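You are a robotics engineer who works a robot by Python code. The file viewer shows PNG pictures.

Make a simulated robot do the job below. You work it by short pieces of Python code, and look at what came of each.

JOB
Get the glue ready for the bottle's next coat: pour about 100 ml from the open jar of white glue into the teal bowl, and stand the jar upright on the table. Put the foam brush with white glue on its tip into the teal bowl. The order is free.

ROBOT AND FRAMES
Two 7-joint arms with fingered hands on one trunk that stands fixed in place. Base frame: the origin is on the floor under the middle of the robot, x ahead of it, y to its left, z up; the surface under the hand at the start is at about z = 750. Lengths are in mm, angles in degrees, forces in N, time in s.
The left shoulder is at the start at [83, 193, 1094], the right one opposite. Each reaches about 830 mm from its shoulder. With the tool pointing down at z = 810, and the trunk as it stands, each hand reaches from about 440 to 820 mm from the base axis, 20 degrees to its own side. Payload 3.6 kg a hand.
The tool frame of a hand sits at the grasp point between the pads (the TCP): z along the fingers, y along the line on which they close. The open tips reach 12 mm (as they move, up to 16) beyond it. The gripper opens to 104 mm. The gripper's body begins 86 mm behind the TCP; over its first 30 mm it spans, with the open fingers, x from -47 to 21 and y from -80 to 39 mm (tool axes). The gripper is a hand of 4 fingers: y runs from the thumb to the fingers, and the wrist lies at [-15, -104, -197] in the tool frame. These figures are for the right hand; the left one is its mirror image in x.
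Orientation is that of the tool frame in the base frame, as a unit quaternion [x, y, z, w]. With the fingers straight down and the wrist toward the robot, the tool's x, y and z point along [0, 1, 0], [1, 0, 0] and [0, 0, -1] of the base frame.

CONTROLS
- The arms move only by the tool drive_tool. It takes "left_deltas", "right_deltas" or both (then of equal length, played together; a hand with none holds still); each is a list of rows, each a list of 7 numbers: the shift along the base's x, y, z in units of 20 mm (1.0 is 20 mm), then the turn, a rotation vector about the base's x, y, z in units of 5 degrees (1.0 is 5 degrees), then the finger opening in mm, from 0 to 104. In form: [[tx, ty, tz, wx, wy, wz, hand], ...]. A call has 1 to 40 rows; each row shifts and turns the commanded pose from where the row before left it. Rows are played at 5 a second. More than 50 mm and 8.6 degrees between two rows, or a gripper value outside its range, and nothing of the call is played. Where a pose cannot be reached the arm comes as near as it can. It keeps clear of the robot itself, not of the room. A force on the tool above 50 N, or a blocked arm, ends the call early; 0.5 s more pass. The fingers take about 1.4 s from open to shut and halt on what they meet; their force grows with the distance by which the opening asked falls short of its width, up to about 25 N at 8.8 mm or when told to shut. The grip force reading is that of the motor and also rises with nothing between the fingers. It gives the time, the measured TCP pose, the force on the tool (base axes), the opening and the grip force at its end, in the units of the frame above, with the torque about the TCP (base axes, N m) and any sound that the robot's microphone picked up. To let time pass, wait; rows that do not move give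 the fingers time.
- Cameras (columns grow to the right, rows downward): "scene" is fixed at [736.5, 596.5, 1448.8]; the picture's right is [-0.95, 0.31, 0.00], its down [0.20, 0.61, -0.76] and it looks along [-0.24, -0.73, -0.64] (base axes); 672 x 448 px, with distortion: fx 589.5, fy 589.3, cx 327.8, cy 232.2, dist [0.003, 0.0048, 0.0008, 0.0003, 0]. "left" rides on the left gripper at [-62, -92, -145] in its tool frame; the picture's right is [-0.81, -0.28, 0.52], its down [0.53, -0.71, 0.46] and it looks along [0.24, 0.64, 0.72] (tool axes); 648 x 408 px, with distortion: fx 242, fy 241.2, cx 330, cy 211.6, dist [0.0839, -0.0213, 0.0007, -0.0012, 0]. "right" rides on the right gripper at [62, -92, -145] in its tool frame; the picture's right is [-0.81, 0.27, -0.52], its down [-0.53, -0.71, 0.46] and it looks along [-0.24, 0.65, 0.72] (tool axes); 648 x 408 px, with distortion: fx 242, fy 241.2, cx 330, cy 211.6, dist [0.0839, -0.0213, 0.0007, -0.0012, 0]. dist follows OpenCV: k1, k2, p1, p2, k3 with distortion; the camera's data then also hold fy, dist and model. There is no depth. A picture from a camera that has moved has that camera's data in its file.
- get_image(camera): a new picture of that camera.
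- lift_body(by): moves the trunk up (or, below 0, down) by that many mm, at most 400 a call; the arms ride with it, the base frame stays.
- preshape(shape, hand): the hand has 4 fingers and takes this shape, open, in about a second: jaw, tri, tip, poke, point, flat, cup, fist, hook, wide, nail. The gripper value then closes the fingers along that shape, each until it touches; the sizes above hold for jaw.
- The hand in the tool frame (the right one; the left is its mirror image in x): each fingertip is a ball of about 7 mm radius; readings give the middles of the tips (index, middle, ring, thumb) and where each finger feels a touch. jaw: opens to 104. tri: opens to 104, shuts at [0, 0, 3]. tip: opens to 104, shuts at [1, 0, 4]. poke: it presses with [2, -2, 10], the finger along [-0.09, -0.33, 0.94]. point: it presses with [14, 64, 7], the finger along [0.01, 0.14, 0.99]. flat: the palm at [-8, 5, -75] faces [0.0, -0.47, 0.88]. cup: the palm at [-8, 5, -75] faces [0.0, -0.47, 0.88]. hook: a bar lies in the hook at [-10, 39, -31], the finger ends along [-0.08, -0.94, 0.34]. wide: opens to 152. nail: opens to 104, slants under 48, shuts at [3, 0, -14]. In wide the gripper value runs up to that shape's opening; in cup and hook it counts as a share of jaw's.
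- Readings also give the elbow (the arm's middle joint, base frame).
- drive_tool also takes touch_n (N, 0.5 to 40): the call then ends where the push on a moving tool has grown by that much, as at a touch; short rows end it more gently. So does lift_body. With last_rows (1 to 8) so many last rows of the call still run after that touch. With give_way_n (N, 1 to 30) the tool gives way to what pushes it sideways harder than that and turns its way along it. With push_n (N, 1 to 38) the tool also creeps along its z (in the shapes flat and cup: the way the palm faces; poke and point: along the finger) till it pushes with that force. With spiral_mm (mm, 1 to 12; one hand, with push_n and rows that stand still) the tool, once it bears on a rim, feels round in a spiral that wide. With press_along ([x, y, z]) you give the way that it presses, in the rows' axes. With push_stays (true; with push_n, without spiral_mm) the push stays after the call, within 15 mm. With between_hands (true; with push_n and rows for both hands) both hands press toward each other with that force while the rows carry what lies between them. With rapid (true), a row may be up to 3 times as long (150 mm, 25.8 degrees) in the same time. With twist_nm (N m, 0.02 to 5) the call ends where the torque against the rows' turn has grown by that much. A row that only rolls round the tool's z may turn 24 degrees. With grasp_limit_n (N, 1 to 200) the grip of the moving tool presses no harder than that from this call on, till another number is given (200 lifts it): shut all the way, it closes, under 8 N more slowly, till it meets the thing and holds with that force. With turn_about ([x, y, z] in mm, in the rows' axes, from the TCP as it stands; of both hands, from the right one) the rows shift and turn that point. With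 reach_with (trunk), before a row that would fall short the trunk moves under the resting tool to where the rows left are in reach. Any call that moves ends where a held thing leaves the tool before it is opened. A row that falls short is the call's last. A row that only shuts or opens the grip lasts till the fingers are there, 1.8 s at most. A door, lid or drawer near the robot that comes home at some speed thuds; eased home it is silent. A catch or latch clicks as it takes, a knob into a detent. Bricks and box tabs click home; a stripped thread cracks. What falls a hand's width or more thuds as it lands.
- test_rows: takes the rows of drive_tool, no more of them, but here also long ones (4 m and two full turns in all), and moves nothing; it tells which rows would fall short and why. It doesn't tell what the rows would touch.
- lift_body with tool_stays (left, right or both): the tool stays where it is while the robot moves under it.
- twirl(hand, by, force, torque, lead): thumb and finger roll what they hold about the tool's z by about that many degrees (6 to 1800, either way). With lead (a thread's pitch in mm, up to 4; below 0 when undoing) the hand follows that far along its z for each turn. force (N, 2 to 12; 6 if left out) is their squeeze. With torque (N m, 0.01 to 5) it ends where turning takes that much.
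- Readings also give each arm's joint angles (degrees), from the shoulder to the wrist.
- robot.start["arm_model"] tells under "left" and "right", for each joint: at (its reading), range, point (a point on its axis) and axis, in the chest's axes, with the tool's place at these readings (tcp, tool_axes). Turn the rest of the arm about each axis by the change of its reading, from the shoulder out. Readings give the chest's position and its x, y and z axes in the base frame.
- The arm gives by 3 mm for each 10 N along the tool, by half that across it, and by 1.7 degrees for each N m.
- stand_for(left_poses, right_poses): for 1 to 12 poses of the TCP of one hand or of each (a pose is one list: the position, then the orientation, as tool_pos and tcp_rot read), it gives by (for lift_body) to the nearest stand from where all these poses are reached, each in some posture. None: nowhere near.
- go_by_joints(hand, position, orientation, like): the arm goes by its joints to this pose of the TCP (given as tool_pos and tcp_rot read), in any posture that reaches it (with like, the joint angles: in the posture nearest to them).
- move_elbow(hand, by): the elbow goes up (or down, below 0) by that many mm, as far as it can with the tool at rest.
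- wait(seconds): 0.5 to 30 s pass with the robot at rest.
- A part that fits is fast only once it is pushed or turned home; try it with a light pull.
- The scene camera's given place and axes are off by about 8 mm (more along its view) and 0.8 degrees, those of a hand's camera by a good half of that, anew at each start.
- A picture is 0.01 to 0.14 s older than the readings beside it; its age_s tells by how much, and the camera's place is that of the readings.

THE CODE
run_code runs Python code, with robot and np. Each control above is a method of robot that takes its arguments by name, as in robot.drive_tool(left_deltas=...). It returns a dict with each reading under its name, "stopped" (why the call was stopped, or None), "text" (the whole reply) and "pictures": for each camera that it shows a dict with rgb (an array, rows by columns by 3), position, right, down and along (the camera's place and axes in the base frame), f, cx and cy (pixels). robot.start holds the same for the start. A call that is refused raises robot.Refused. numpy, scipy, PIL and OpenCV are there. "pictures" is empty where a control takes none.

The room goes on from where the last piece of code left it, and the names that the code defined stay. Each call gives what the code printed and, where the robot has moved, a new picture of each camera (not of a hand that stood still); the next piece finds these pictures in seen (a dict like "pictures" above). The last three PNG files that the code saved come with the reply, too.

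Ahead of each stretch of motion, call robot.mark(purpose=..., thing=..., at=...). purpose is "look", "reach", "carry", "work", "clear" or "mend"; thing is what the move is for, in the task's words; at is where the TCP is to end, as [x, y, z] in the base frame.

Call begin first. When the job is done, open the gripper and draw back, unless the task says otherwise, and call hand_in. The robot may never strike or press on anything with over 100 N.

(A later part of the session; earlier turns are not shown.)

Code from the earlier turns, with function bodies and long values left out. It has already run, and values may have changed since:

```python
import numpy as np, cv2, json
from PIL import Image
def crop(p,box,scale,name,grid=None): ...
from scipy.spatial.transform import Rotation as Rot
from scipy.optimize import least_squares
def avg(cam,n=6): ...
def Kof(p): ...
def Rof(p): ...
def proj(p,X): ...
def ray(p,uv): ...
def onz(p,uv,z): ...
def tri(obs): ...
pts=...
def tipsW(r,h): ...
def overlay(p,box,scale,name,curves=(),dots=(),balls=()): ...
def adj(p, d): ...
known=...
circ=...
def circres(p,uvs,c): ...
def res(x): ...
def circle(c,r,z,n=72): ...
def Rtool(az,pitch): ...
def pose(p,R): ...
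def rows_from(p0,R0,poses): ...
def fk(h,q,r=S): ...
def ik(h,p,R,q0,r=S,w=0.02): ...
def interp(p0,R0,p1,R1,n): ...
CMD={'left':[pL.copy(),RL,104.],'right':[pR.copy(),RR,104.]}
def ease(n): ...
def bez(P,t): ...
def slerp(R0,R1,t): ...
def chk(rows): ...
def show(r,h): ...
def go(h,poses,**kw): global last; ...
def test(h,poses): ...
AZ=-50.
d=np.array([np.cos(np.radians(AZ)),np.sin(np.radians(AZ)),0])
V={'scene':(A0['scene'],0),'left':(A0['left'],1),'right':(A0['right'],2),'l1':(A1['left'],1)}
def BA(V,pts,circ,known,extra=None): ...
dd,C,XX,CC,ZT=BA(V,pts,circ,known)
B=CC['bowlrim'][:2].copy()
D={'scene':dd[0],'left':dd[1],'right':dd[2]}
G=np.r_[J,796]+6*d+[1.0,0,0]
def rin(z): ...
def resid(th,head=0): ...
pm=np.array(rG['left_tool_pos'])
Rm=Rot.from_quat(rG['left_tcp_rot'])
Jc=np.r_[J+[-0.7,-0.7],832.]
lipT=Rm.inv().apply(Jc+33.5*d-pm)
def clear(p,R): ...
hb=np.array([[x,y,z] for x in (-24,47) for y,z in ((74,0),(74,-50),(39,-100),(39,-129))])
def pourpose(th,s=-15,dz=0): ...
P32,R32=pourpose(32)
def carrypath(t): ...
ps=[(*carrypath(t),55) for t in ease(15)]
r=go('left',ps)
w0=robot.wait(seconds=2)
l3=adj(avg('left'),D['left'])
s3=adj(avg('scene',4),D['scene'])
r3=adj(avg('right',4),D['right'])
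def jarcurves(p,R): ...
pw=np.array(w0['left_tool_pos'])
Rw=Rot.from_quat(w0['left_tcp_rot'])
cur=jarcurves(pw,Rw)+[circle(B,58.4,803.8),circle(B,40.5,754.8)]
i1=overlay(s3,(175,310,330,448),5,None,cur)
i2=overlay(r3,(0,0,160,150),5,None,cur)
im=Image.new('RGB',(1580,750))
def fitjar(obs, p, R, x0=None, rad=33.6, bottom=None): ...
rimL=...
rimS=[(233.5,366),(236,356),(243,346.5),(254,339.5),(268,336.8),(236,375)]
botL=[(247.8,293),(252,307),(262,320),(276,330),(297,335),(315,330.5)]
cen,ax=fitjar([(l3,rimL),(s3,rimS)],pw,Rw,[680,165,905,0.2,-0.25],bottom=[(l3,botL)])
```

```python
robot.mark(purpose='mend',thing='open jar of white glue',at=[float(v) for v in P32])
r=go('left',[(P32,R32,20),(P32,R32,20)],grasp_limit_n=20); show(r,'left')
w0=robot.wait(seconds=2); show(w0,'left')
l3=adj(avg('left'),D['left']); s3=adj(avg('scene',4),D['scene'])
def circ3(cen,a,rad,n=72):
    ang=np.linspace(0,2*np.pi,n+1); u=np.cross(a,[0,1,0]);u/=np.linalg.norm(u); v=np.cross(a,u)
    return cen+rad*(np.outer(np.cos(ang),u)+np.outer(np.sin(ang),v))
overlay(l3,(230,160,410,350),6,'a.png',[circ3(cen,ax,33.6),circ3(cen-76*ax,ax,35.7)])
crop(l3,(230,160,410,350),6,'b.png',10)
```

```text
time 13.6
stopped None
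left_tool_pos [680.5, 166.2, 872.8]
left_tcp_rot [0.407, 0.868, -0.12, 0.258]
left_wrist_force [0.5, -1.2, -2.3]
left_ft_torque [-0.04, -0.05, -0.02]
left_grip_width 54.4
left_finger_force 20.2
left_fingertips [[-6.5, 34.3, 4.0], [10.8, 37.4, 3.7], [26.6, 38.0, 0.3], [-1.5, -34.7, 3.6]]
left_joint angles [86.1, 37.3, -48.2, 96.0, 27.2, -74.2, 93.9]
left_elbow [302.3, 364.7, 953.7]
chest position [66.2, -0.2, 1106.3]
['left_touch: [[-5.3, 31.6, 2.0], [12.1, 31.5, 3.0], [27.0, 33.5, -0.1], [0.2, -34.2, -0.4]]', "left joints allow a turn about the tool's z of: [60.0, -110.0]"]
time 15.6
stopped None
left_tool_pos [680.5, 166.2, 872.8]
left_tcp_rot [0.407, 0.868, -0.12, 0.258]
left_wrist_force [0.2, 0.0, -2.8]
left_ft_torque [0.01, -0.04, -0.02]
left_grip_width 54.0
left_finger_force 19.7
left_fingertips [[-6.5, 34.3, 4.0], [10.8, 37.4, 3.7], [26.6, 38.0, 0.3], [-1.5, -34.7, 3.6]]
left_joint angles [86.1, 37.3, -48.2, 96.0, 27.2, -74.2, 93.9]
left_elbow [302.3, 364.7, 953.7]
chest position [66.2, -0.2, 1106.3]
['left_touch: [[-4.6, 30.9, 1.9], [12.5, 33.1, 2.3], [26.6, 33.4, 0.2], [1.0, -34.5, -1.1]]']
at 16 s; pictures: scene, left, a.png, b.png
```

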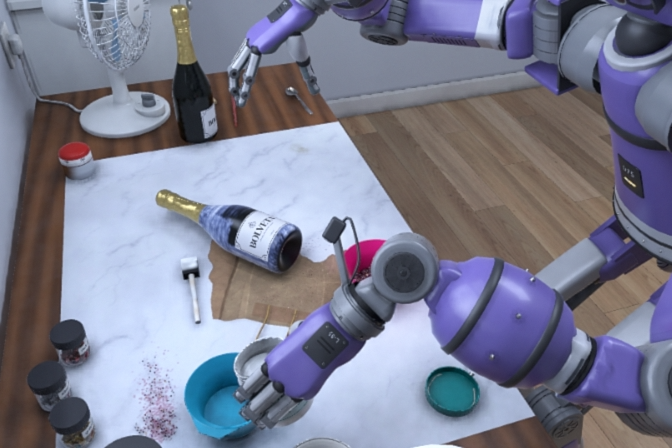

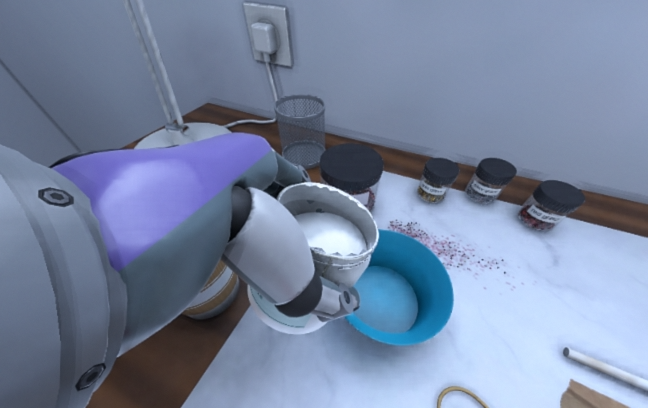

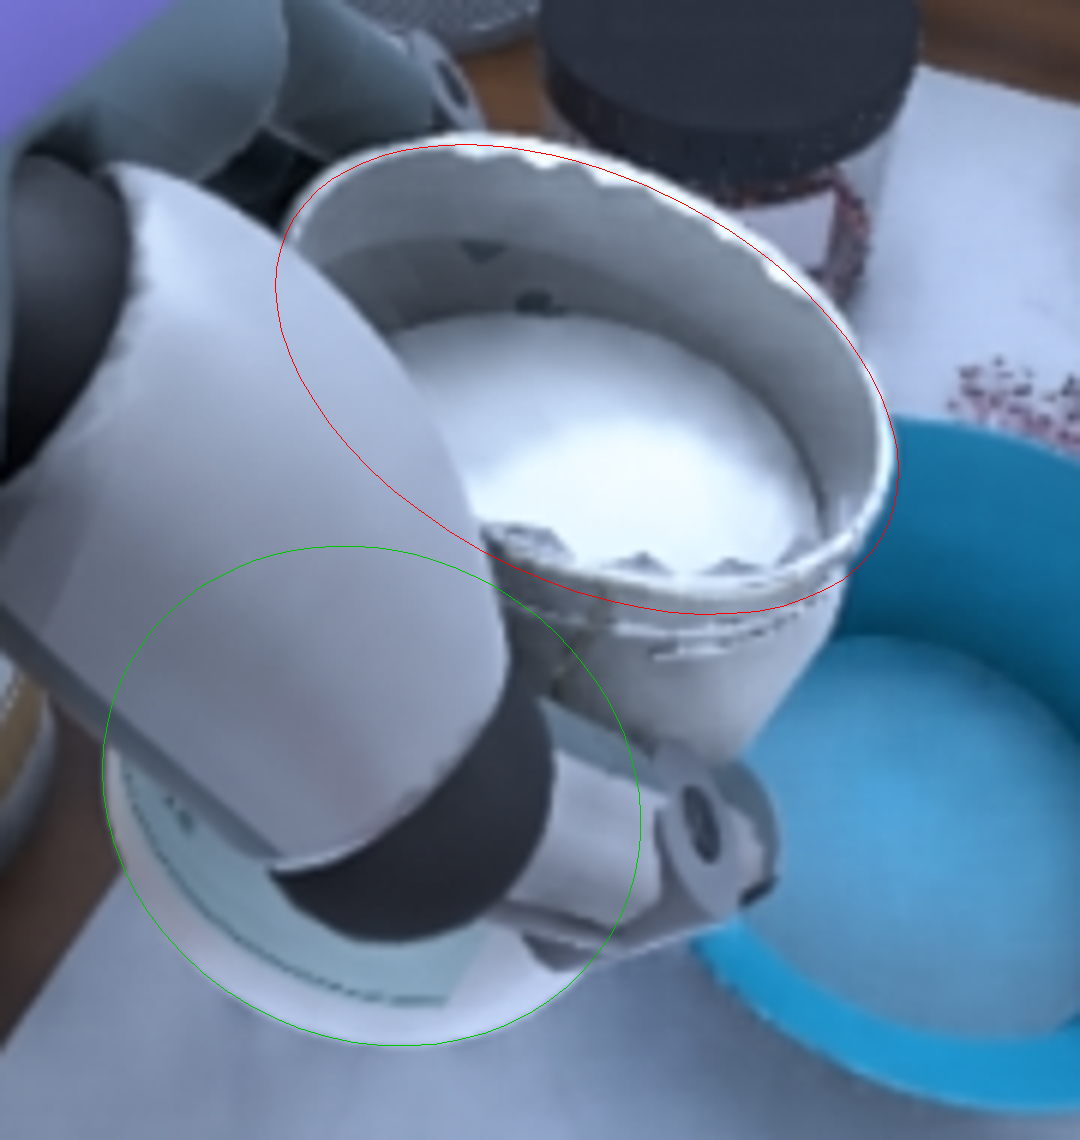

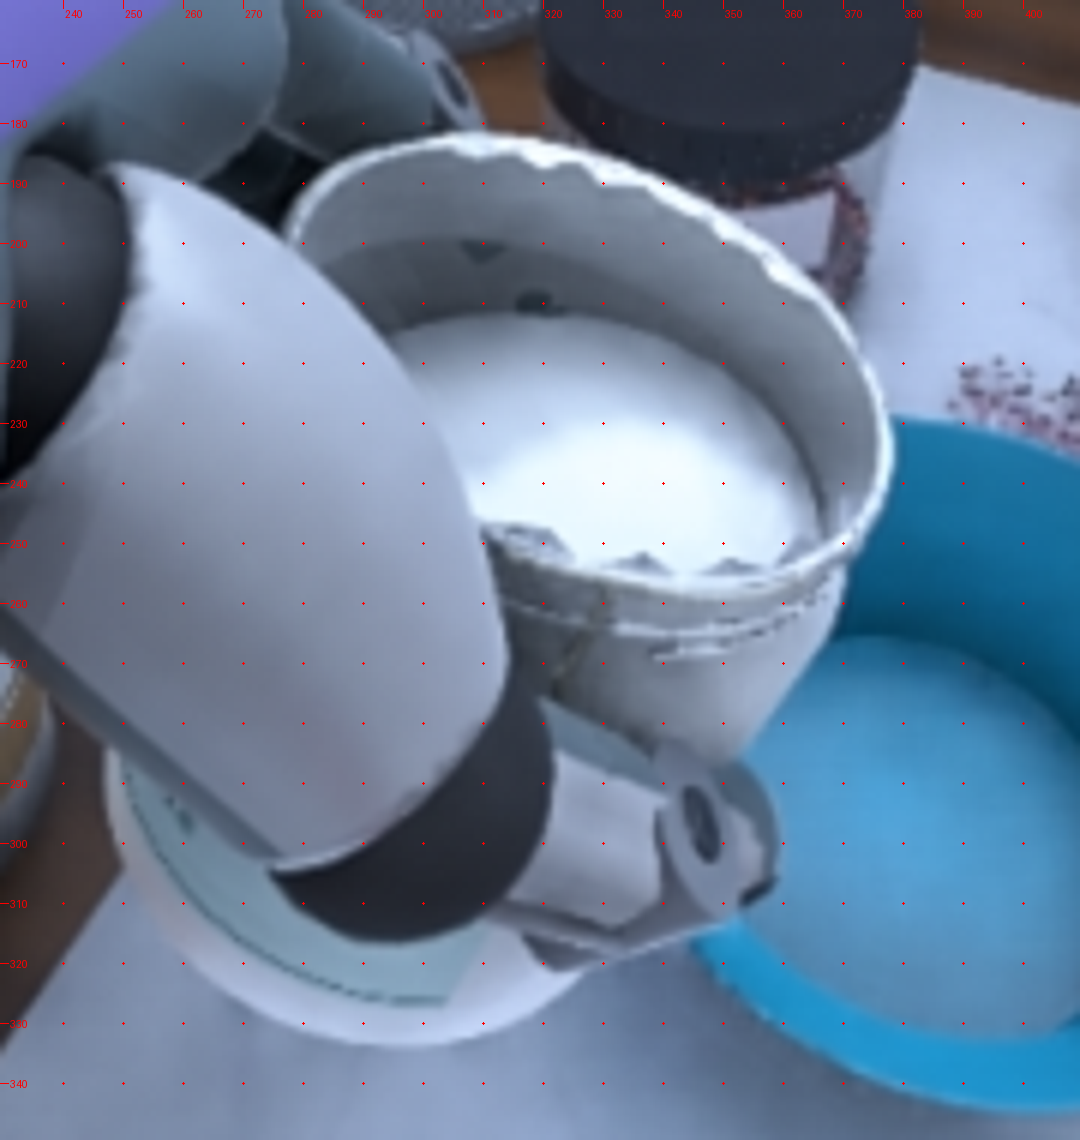

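```python
A3=avg('left')
V['l3']=(A3,1)
crop(l3,(340,220,470,355),8,'b.png',10)
crop(l3,(425,335,648,408),5,'c.png',10)
rimL=[(277,198),(282.5,190),(294,183.7),(308,181.3),(328,184.5),(345,192.7),(360,203.3),(372.5,218),(378.5,234),(376.5,245.5),(368,254),(352,258.7),(335,257.7),(320,253.7)]
botL=[(247,291),(251.5,305.5),(262,319),(276,329),(297,333.8),(315,329)]
cen,ax=fitjar([(l3,rimL)],pw,Rw,[683,167,912,0.28,-0.27],bottom=[(l3,botL)])
# bowl's outer profile from silhouettes: closest approach of each ray to the bowl axis
def prof(c,uvs):
    out=[]
    for dr in ray(c,uvs):
        o=c['position']; t=((B-o[:2])@dr[:2])/(dr[:2]@dr[:2]); X=o+dr*t; out.append((round(X[2],1),round(np.linalg.norm(X[:2]-B),1)))
    return out
print(prof(C['l1'],[(334.8,214),(335.5,208),(338,202),(341,196),(343.3,191)]))
print(prof(C['right'],[(116,120),(115.3,126),(34,116),(38,122)]))
print(prof(C['scene'],[(261,415),(257,422)]))
```

```text
rms 0.48 rim [684.2 168.1 913.6] tilt 23.6 az -42.0
in tool [-23.    4.1 -33.7] [-0.833  0.057 -0.551] pitch in tool 33.5
[(np.float64(741.8), np.float64(36.0)), (np.float64(751.5), np.float64(40.8)), (np.float64(762.6), np.float64(43.3)), (np.float64(773.9), np.float64(45.2)), (np.float64(782.8), np.float64(46.9))]
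[(np.float64(755.3), np.float64(42.4)), (np.float64(740.7), np.float64(40.4)), (np.float64(754.8), np.float64(42.4)), (np.float64(742.8), np.float64(41.2))]
[(np.float64(730.5), np.float64(35.9)), (np.float64(714.4), np.float64(29.2))]
at 16 s; pictures: b.png, c.png
```

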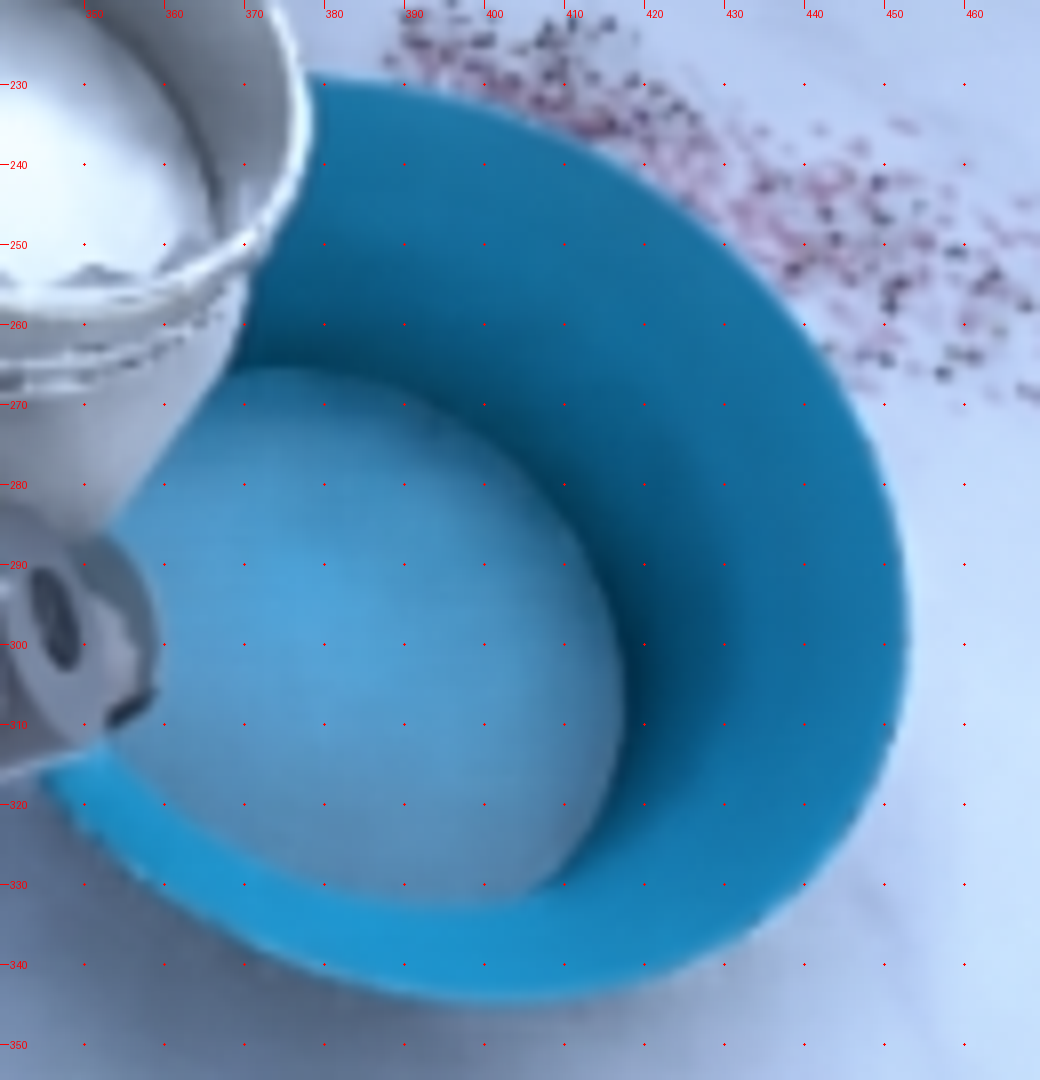

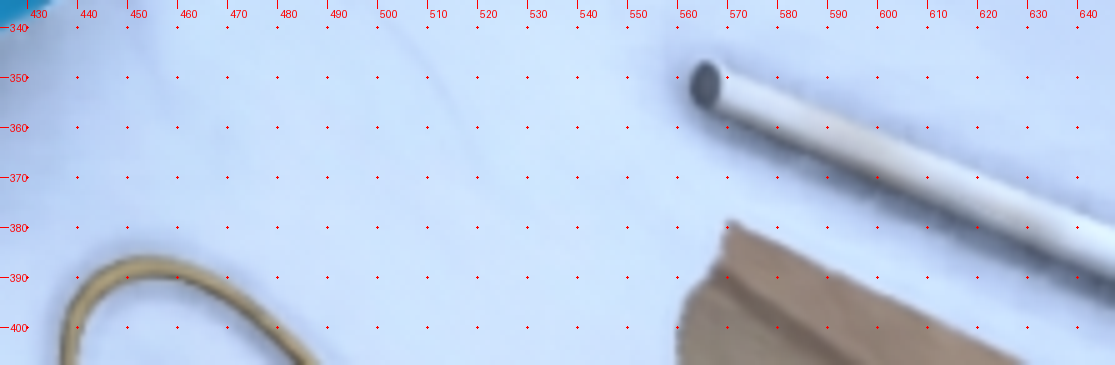

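```python
pts['hend']['l3']=(565.6,351.4); pts['pc1']['l3']=(570,378)
circ['bowlrim']['l3']=[(380,228.6),(395,231),(410,236.3),(425,245.8),(438,259),(447,274.5),(452.6,295),(451,312),(444.5,326),(433,337),(420,342.6),(402,344.8),(385,343),(370,337.6),(356,328.5)]
circ['bowlbot']['l3']=[(375,265.2),(386,267),(397,272),(406,280),(413,290),(417.3,302),(417.3,312),(414.5,321.5),(409,328.5)]
def extra(zt,X,cc): return [(X['hend'][2]-zt-3.5)/1.5,(cc['bowlbot'][2]-zt-2)/1.5]
dd,C,XX,CC,ZT=BA(V,pts,circ,known,extra)
print([ (k,np.round(circres(C[c],u,CC[k]),1)) for k in ('bowlrim','bowlbot') for c,u in circ[k].items() if c=='l3'])
```

```text
76.86136777602266 313
[[ 0.16  0.01  0.26 -3.27 -6.77 -2.24]
 [ 0.22  0.15 -0.36  0.05  2.23  2.89]
 [ 0.1  -0.27  0.04 -0.22  1.51  3.83]] 
table 752.0777565572288 1.2216869739255112
cordA [629.9 -49.1 754.9] [1.1 0.9 1.3]
cordB [590.2 -27.9 753.7] [1.  0.9 1.3]
pc1 [720.3 -50.1 752.9] [1.2 0.9 1.3]
pc2 [554.2  34.2 751.8] [1.  0.9 1.3]
sp1 [601.1 -36.4 753.2] [1.  0.9 1.3]
sp2 [ 5.774e+02 -4.000e-01  7.518e+02] [1.  0.9 1.3]
hend [743.  -49.8 754.1] [1.3 0.9 1.4]
tab1 [745.5 188.2 802.7] [1.2 0.9 1.3]
tab2 [768.2 171.6 802.4] [1.2 0.9 1.4]
tipfar [ 750.6 -199.4  757.6] [1.6 1.4 2. ]
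tipnear [ 724.1 -198.9  756.8] [1.5 1.3 1.7]
junc [ 738.6 -154.3  757.7] [1.6 1.5 1.8]
bowlrim [719.7 121.6 803.2  58.7] [1.  0.7 1.1 0.2]
bowlbot [719.6 122.1 754.1  40.5] [1.1 0.8 1.5 0.5]
jarrim [577.5 111.  831.2  34.3] [0.8 0.7 1.  0.2]
glue [577.4 110.6 798.   35.7] [0.9 0.8 1.4 1.1]
[('bowlrim', array([ 1.1,  0.4,  0.3, -0.1, -0.4, -0.8, -0.2,  0.1,  0.4,  0.5,  0.1,
       -0.2, -0. , -0. , -0.3])), ('bowlbot', array([ 0.1, -0.1, -0.1, -0.4, -0.3,  0.1,  0. ,  0.1, -0.2]))]
at 16 s; pictures: none, as the robot has not moved
```

```python
from scipy.ndimage import map_coordinates
D={'scene':dd[0],'left':dd[1],'right':dd[2]}
B=CC['bowlrim'][:2]*0.5+CC['bowlbot'][:2]*0.5; ZF=754.1
l3=adj(A3,D['left'])
cen,ax=fitjar([(l3,rimL)],pw,Rw,[683,167,912,0.28,-0.27],bottom=[(l3,botL)])
cT=Rw.inv().apply(cen-pw); aT=Rw.inv().apply(ax); off=np.degrees(np.arctan2(-aT[2],-aT[0]))
jarT=np.concatenate([circ3(cT-h*aT,aT,34 if h<10 else 36,36) for h in np.linspace(0,80,17)])
rimP=np.r_[circle(B,58.7,803.5,120),[XX['tab1'],XX['tab2']]]
def pourpose(th,s=None):
    R=Rtool(AZ,off+th); a=R.apply(aT); dn=np.array([0,0,-1.]); u=dn-(dn@a)*a; u/=np.linalg.norm(u)
    z=np.interp(th,[23.6,30,40,45,50,55,60,65,75],[900,892,877,868,860,853,847,842,837])
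    if s is None: s=np.interp(th,[23.6,38],[-28,-15])
    return np.r_[B,z]+s*d-33.5*u-R.apply(cT),R
def rb(h): return np.interp(h,[0,9,20,29,38,49],[40.5,41.8,43.6,45.5,50,57.5])
def vol(h): hh=np.linspace(0,h,50); return float(np.pi*np.mean(rb(hh)**2)*h/1000)
def level(c,span=50,thr=None):
    az0=np.arctan2(*(B-c['position'][:2])[::-1]); hs=np.arange(-3,34,0.25); out=[]
    red=c['rgb'][...,0].astype(float)
    for al in az0+np.radians(np.linspace(-span,span,21)):
        X=np.c_[B[0]+rb(hs)*np.cos(al),B[1]+rb(hs)*np.sin(al),ZF+hs]; uv=proj(c,X)
        v=map_coordinates(red,[uv[:,1],uv[:,0]],order=1,mode='nearest')
        if v[-8:].mean()>70 or v[:8].mean()<90: continue
        i=np.where(v>80)[0][-1]; t=0.5*(v[max(0,i-14):max(1,i-8)].mean()+v[min(i+8,len(v)-2):i+15].mean())
        i=np.where(v>t)[0][-1]; out.append(hs[i]+0.125)
    if len(out)<3: return None
    h=np.median(out); return round(h,1),round(vol(h)),len(out),round(np.std(out),1)
print([ (th,float(clear(*pourpose(th)))) for th in (24,30,35,40,45,50,55,60,65,70,75)], pourpose(23.6)[0],P32,vol(18))
th0=57-off; e0=P32-pourpose(th0)[0]
ps=[]
for t in ease(15):
    th=th0+(58-th0)*t; p,R=pourpose(th); ps.append((p+e0*max(0,1-3*t),R,20))
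test('left',ps+[(*pourpose(th),20) for th in (64,70,76)])
```

```text
rms 0.48 rim [684.  168.3 912.4] tilt 23.5 az -42.0
in tool [-22.2   4.1 -32.9] [-0.832  0.056 -0.552] pitch in tool 33.6
[(24, 22.0), (30, 18.2), (35, 14.6), (40, 12.3), (45, 12.5), (50, 12.8), (55, 13.1), (60, 13.4), (65, 14.1), (70, 16.5), (75, 18.6)] [675.2305665 161.7859183 873.8838083] [680.99969018 165.5165911  872.45404832] 99.05025507944305
(np.float64(3.9), np.float64(6.0), 18)
every row is in reach
left fingertips at the last pose, as now bent (base frame): [[709.0, 180.0, 840.0], [701.0, 194.0, 846.0], [693.0, 205.0, 855.0], [654.0, 139.0, 843.0]]
at 16 s; pictures: scene
```

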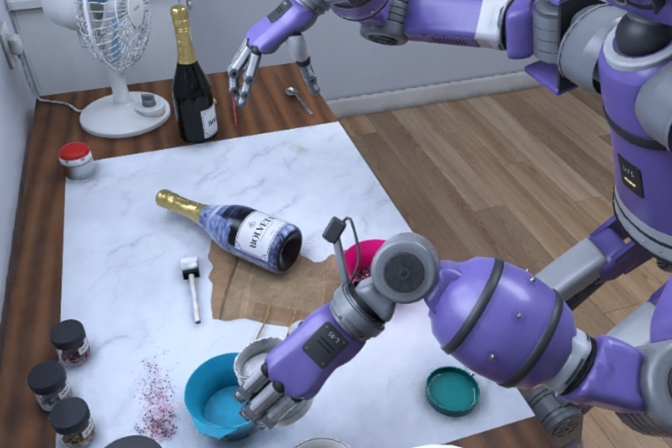

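```python
ps=[]
for t in ease(15):
    th=th0+(58-th0)*t; p,R=pourpose(th); ps.append((p+e0*max(0,1-(th-th0)/(45-th0)),R,20))
robot.mark(purpose='work',thing='pour white glue from the jar into the teal bowl',at=[float(v) for v in pourpose(66)[0]])
r=go('left',ps); show(r,'left')
def snap(c):
    q=robot.get_image(camera=c); return adj(q['pictures'][c],D[c]),q.get('time')
log=[]
for i in range(3):
    a,t1=snap('left'); b,t2=snap('right'); log.append((a,b)); print(t1,level(a),level(b))
crop(log[-1][0],(230,150,470,370),4,'a.png',10); crop(log[-1][1],(0,0,160,150),6,'b.png',10)
```

```text
time 19.0
stopped None
left_tool_pos [679.6, 161.0, 846.7]
left_tcp_rot [0.423, 0.906, 0.006, -0.012]
left_wrist_force [0.5, -0.8, -2.5]
left_ft_torque [-0.02, -0.03, 0.01]
left_grip_width 53.7
left_finger_force 19.7
left_fingertips [[-6.5, 34.3, 4.0], [10.8, 37.4, 3.7], [26.6, 38.0, 0.3], [-1.5, -34.7, 3.6]]
left_joint angles [101.9, 20.6, -62.5, 71.4, 27.5, -96.3, 77.2]
left_elbow [367.2, 278.2, 999.7]
chest position [66.2, -0.2, 1106.7]
['left_touch: [[-4.6, 31.0, 1.4], [12.1, 32.9, 3.2], [26.5, 32.9, 0.1], [-0.9, -33.7, -1.2]]', "left joints allow a turn about the tool's z of: [110.0, -50.0]"]
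None None (np.float64(-0.6), -3, 3, np.float64(0.9))
None None (np.float64(3.1), 16, 9, np.float64(8.2))
None None (np.float64(4.6), 24, 11, np.float64(9.1))
at 20 s; pictures: scene, left, a.png, b.png
```

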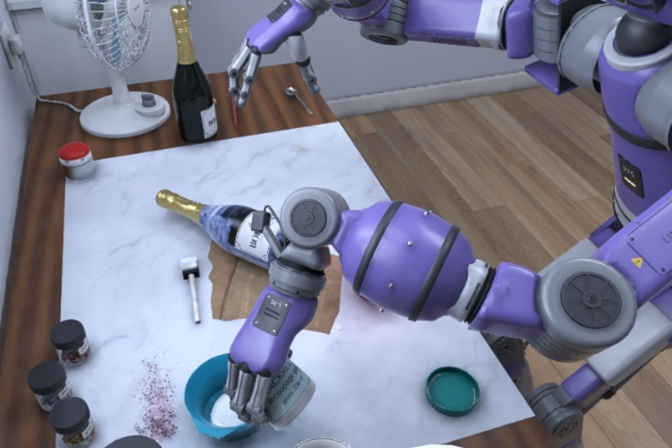

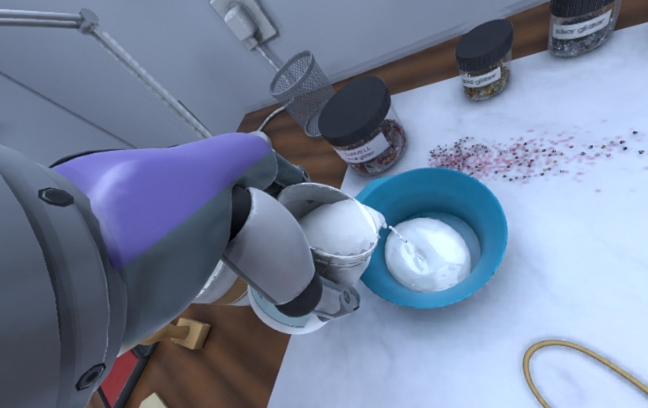

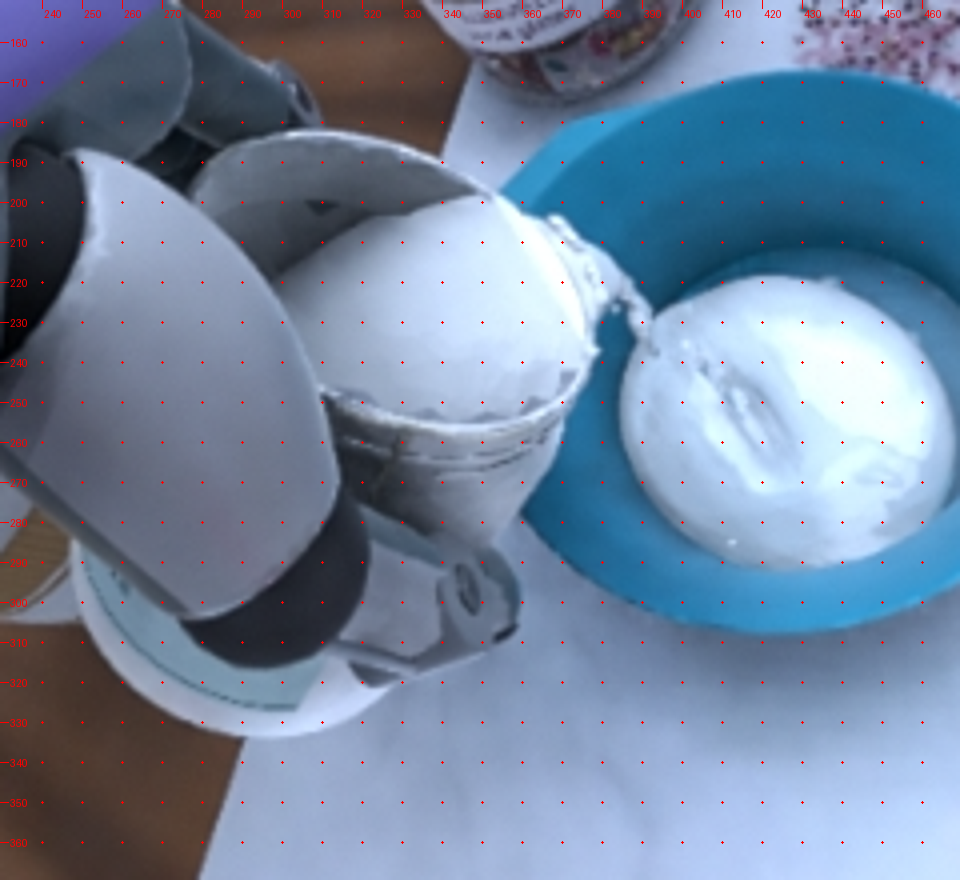

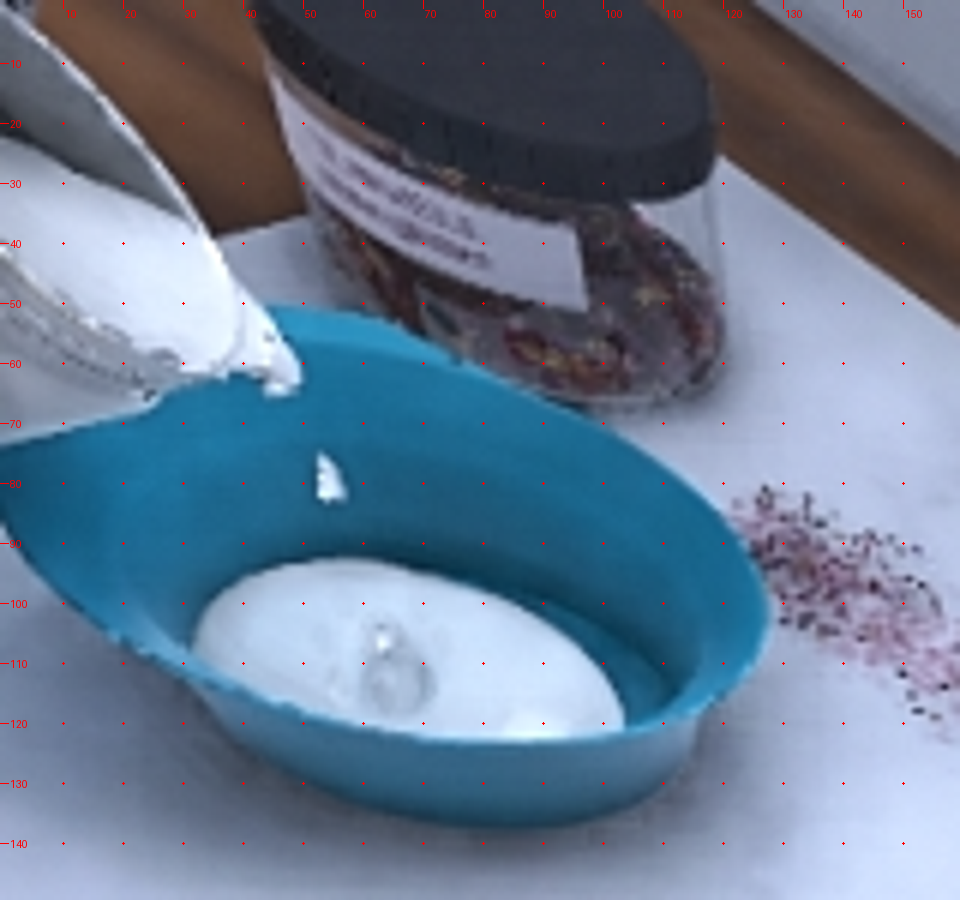

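```python
a,_=snap('left'); b,_=snap('right'); print('before',level(a),level(b))
ps=[(*pourpose(58+6*t),20) for t in ease(5)]
r=go('left',ps); print(r['time'],r['left_tool_pos'],r['left_finger_force'],r['left_grip_width'])
w=robot.wait(seconds=3); print(w['time'],w['left_wrist_force'])
a,_=snap('left'); b,_=snap('right'); print(level(a),level(b))
lv=[circle(B,rb(h),ZF+h) for h in (0,10,18)]
overlay(a,(260,140,540,340),4,'a.png',lv+[circle(B,58.7,803.2)]); overlay(b,(0,0,160,150),6,'b.png',lv)
```

```text
before (np.float64(3.9), 20, 14, np.float64(0.3)) (np.float64(6.4), 34, 21, np.float64(1.3))
24.7 [679.8, 162.1, 842.2] 19.9 53.6
27.8 [-0.4, -0.4, -1.8]
(np.float64(12.1), 65, 14, np.float64(0.3)) (np.float64(11.9), 64, 20, np.float64(0.5))
at 28 s; pictures: scene, left, a.png, b.png
```

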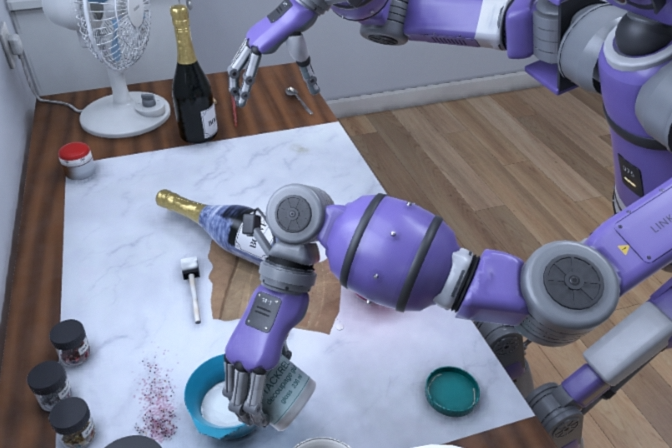

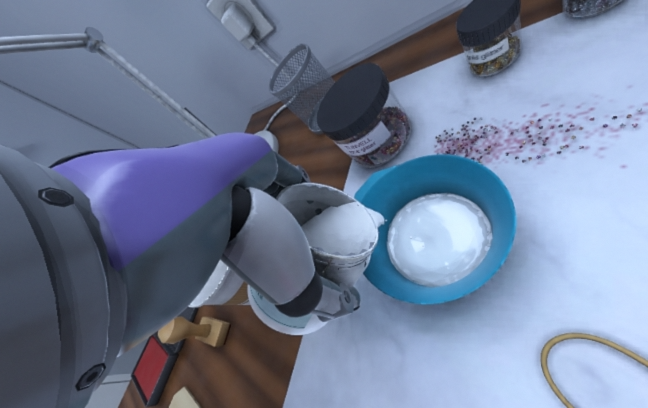

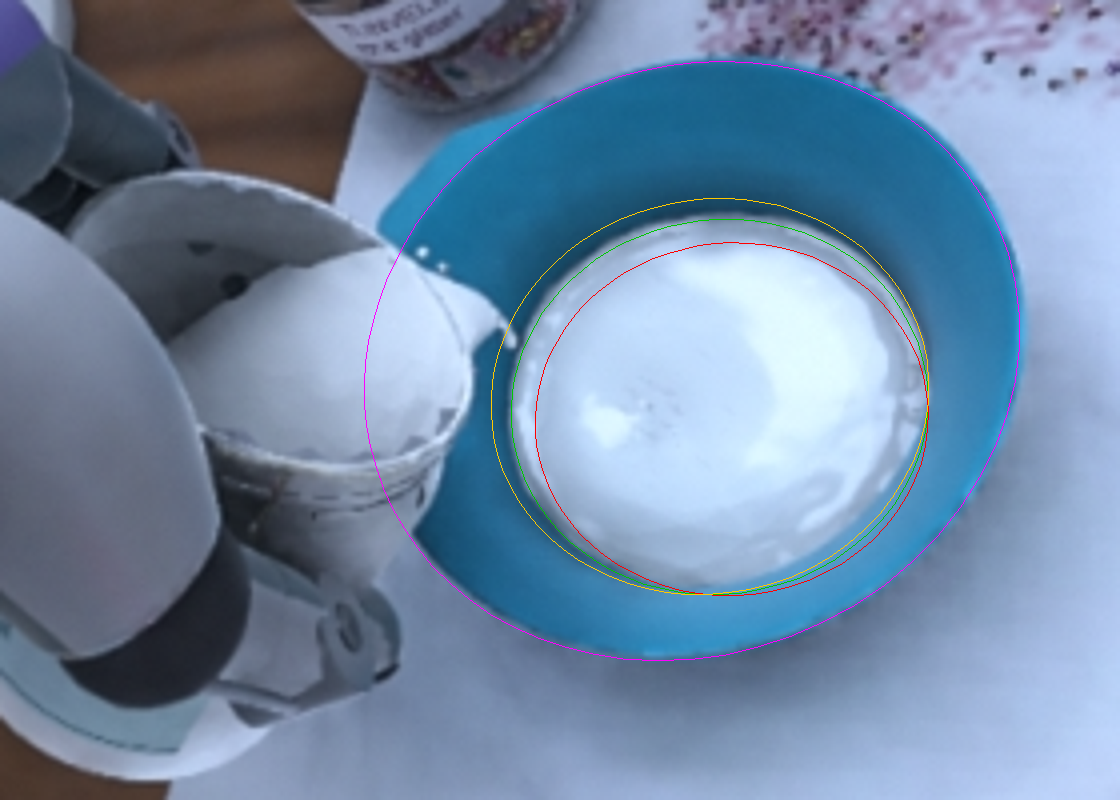

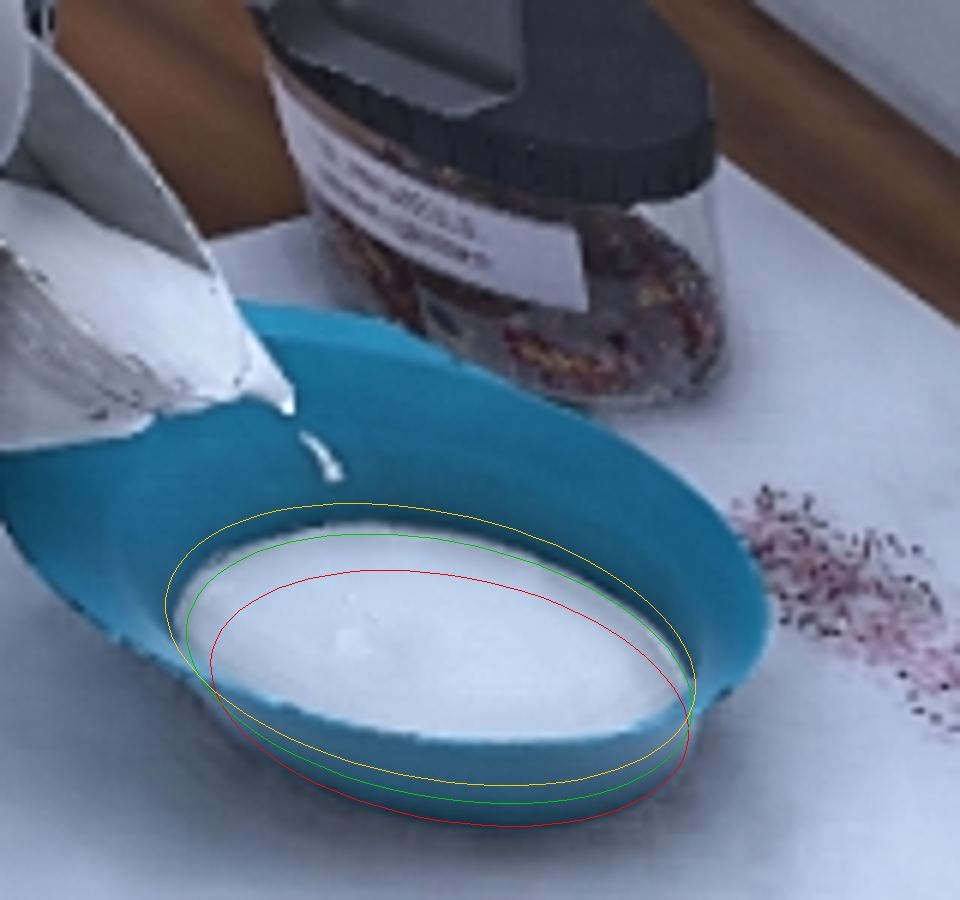

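```python
a,_=snap('left'); b,_=snap('right'); print('before',level(a),level(b))
ps=[(*pourpose(64+5*t),20) for t in ease(5)]
r=go('left',ps); print(r['time'],r['left_tool_pos'],r['left_finger_force'],r['left_grip_width'])
for i in range(2):
    w=robot.wait(seconds=2); print(w['time'],w['left_wrist_force'])
    a,_=snap('left'); b,_=snap('right'); print(level(a),level(b))
overlay(a,(260,120,540,320),4,'a.png',lv+[circle(B,58.7,803.2)]); overlay(b,(0,0,160,150),6,'b.png',lv)
```

```text
before (np.float64(12.5), 67, 14, np.float64(0.2)) (np.float64(12.6), 68, 21, np.float64(3.6))
33.0 [680.5, 160.4, 843.5] 19.9 53.6
35.1 [-0.3, 0.0, -1.5]
(np.float64(15.4), 84, 14, np.float64(0.4)) (np.float64(16.1), 88, 21, np.float64(1.0))
37.5 [-0.1, -0.4, -1.8]
(np.float64(15.9), 87, 14, np.float64(0.4)) (np.float64(16.6), 91, 21, np.float64(0.4))
at 38 s; pictures: scene, left, a.png, b.png
```

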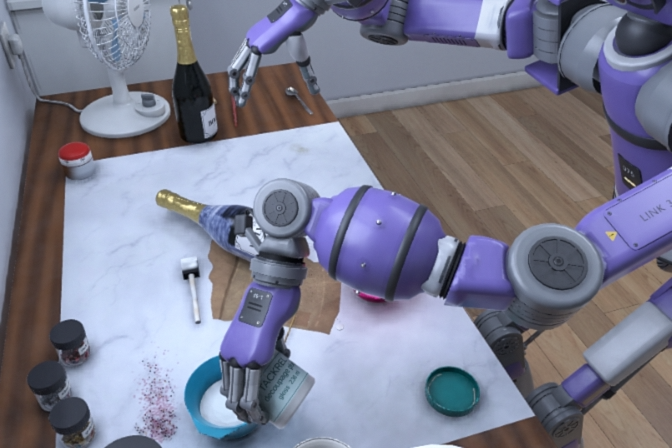

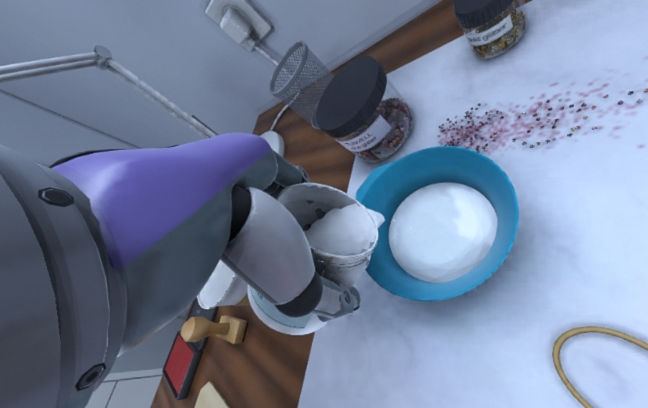

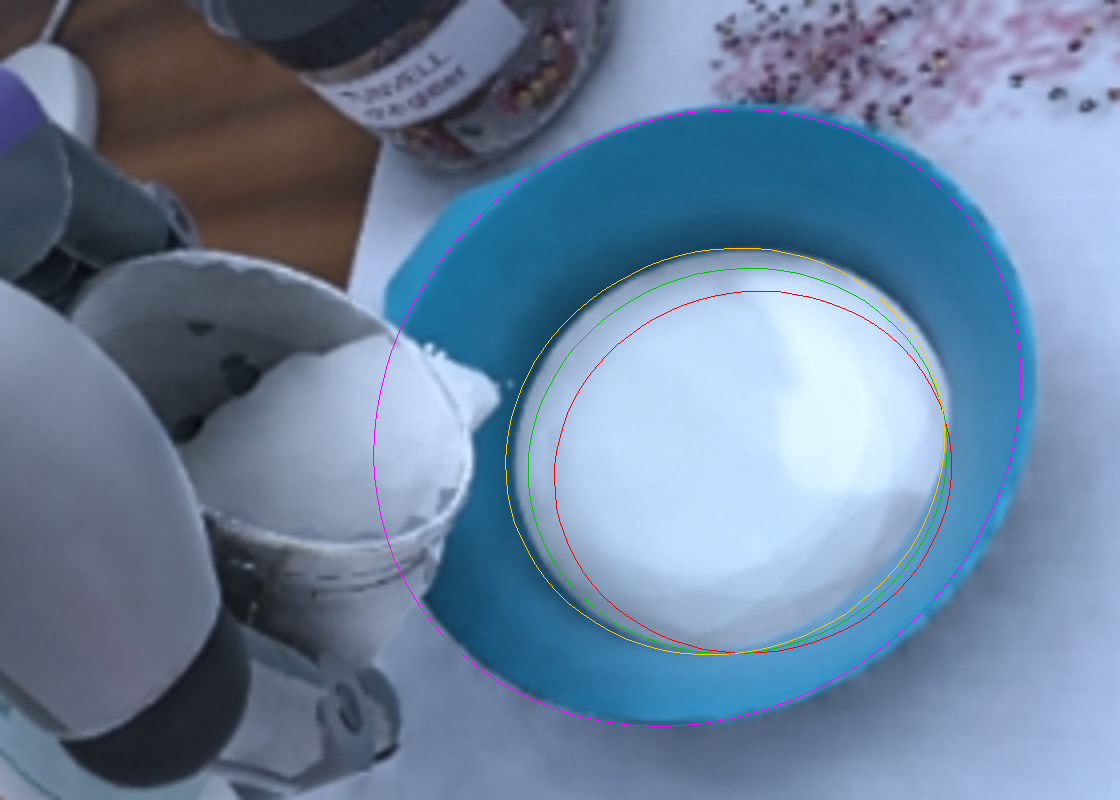

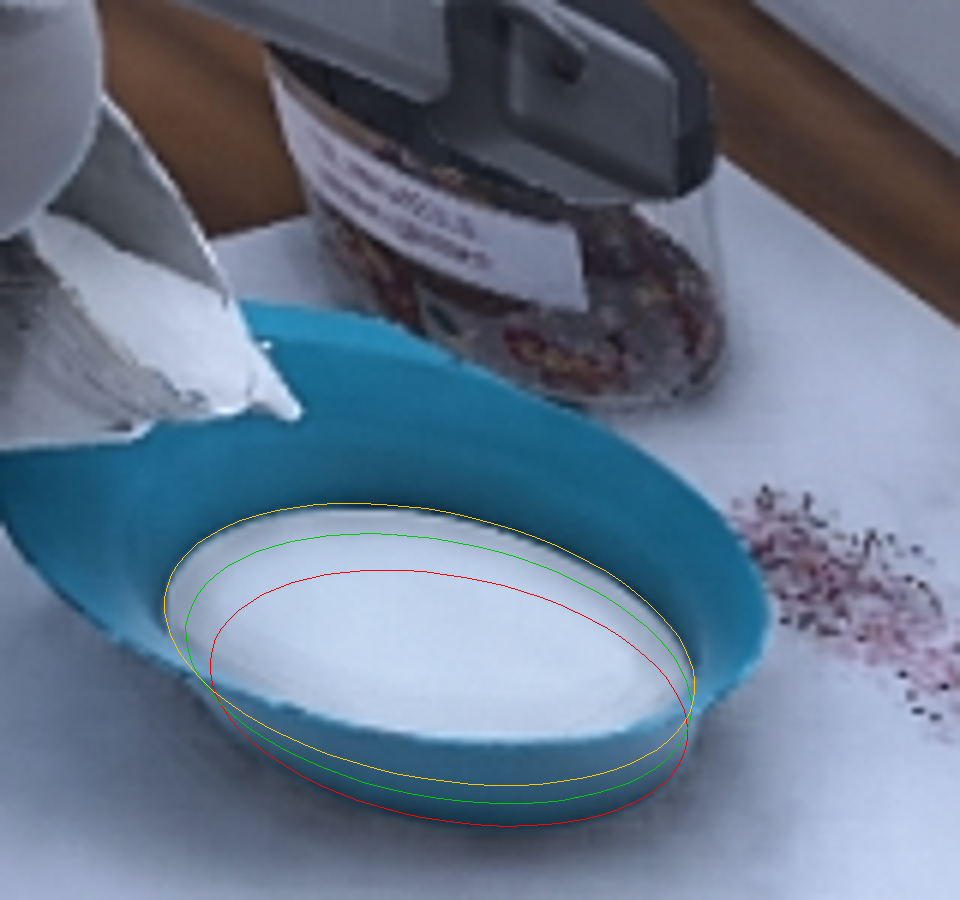

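```python
a,_=snap('left'); b,_=snap('right'); la,lb=level(a),level(b); print('before',la,lb)
vnow=0.5*(la[1]+lb[1]); TH=69+float(np.clip((99-vnow)/4.3,0,2.2)); print(TH)
if TH>69.4:
    ps=[(*pourpose(69+(TH-69)*t),20) for t in ease(3)]
    r=go('left',ps)
    w=robot.wait(seconds=2.5); print(w['time'],w['left_wrist_force'])
else: TH=69
a,_=snap('left'); b,_=snap('right'); print(level(a),level(b))
overlay(a,(260,120,540,320),4,'a.png',lv+[circle(B,58.7,803.2)]); overlay(b,(0,0,160,150),6,'b.png',lv)
```

```text
before (np.float64(16.1), 88, 14, np.float64(0.4)) (np.float64(16.9), 92, 21, np.float64(0.3))
71.09302325581396
45.1 [-0.2, 0.0, -1.5]
(np.float64(18.1), 100, 13, np.float64(0.4)) (np.float64(18.1), 100, 21, np.float64(0.3))
at 45 s; pictures: scene, a.png, b.png
```

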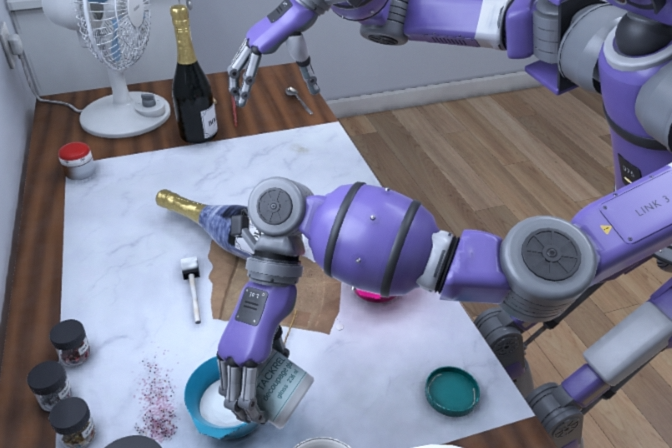

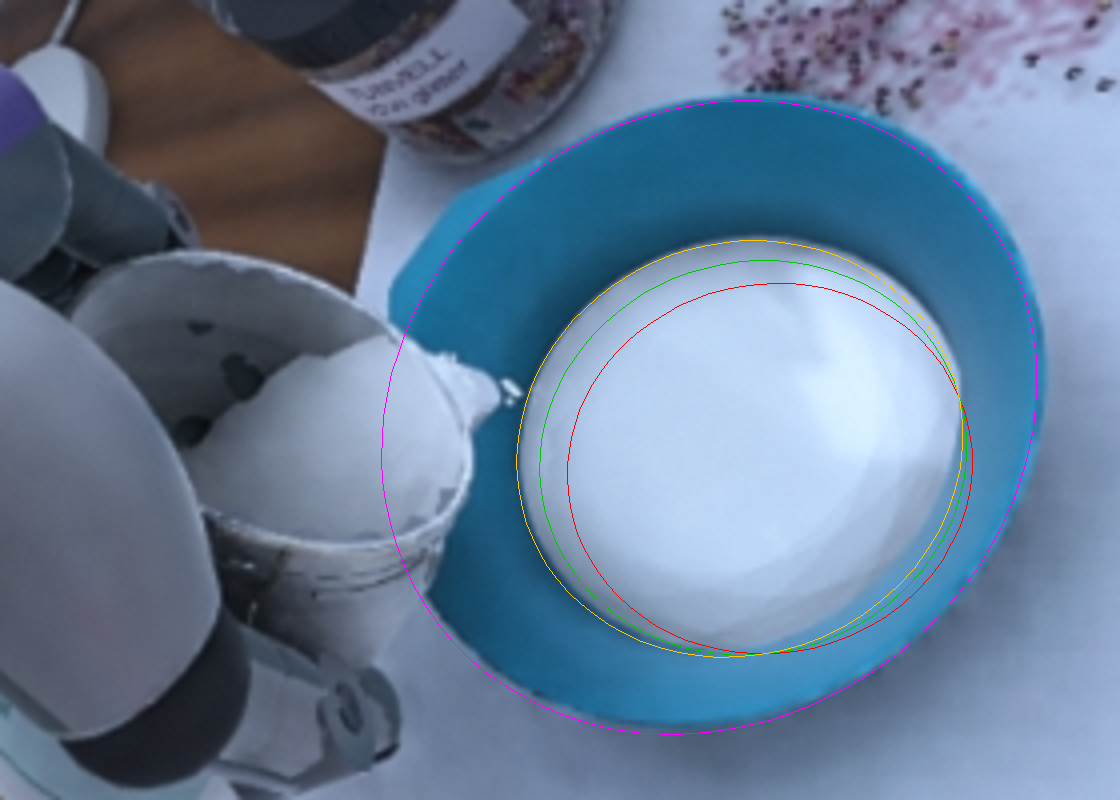

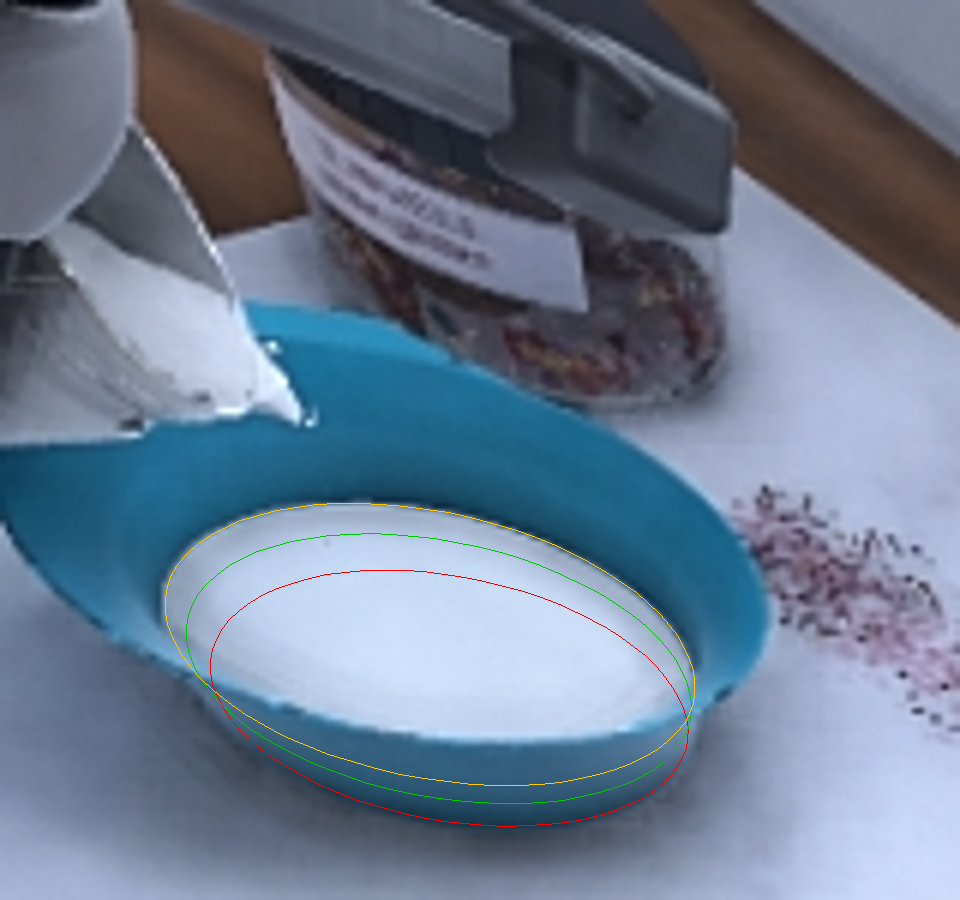

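```python
ps=[(*pourpose(TH+(34-TH)*t,s=-15),20) for t in ease(9)]
print(chk(rows_from(CMD['left'][0],CMD['left'][1],ps)))
r=go('left',ps); show(r,'left')
w=robot.wait(seconds=1); print(w['left_wrist_force'])
a=adj(avg('left',4),D['left']); b=adj(avg('right',4),D['right']); print(level(a),level(b))
pw=np.array(w['left_tool_pos']);Rw=Rot.from_quat(w['left_tcp_rot'])
cen=Rw.apply(cT)+pw; ax=Rw.apply(aT)
overlay(a,(230,160,480,360),5,'a.png',[circ3(cen,ax,33.6),circ3(cen-76*ax,ax,35.7),lv[2]]); overlay(b,(0,0,160,150),6,'b.png',lv[2:])
```

```text
(np.float64(6.1), np.float64(6.4), 9)
time 51.0
stopped None
left_tool_pos [681.4, 155.9, 865.7]
left_tcp_rot [0.414, 0.889, -0.082, 0.178]
left_wrist_force [-0.5, -0.6, -1.7]
left_ft_torque [0.0, -0.04, -0.01]
left_grip_width 53.6
left_finger_force 20.2
left_fingertips [[-6.5, 34.3, 4.0], [10.8, 37.4, 3.7], [26.6, 38.0, 0.3], [-1.5, -34.7, 3.6]]
left_joint angles [92.5, 31.9, -53.1, 90.2, 27.6, -83.6, 89.6]
left_elbow [330.6, 338.7, 965.5]
chest position [66.5, -0.9, 1104.4]
['left_touch: [[-5.9, 31.3, 1.9], [12.1, 31.2, 3.0], [27.9, 32.8, 0.0], [-1.3, -34.0, -1.3]]', "left joints allow a turn about the tool's z of: [140.0, -90.0]"]
[0.5, -0.7, 0.1]
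(np.float64(20.5), 114, 14, np.float64(0.4)) (np.float64(19.1), 106, 21, np.float64(0.4))
at 52 s; pictures: scene, left, a.png, b.png
```

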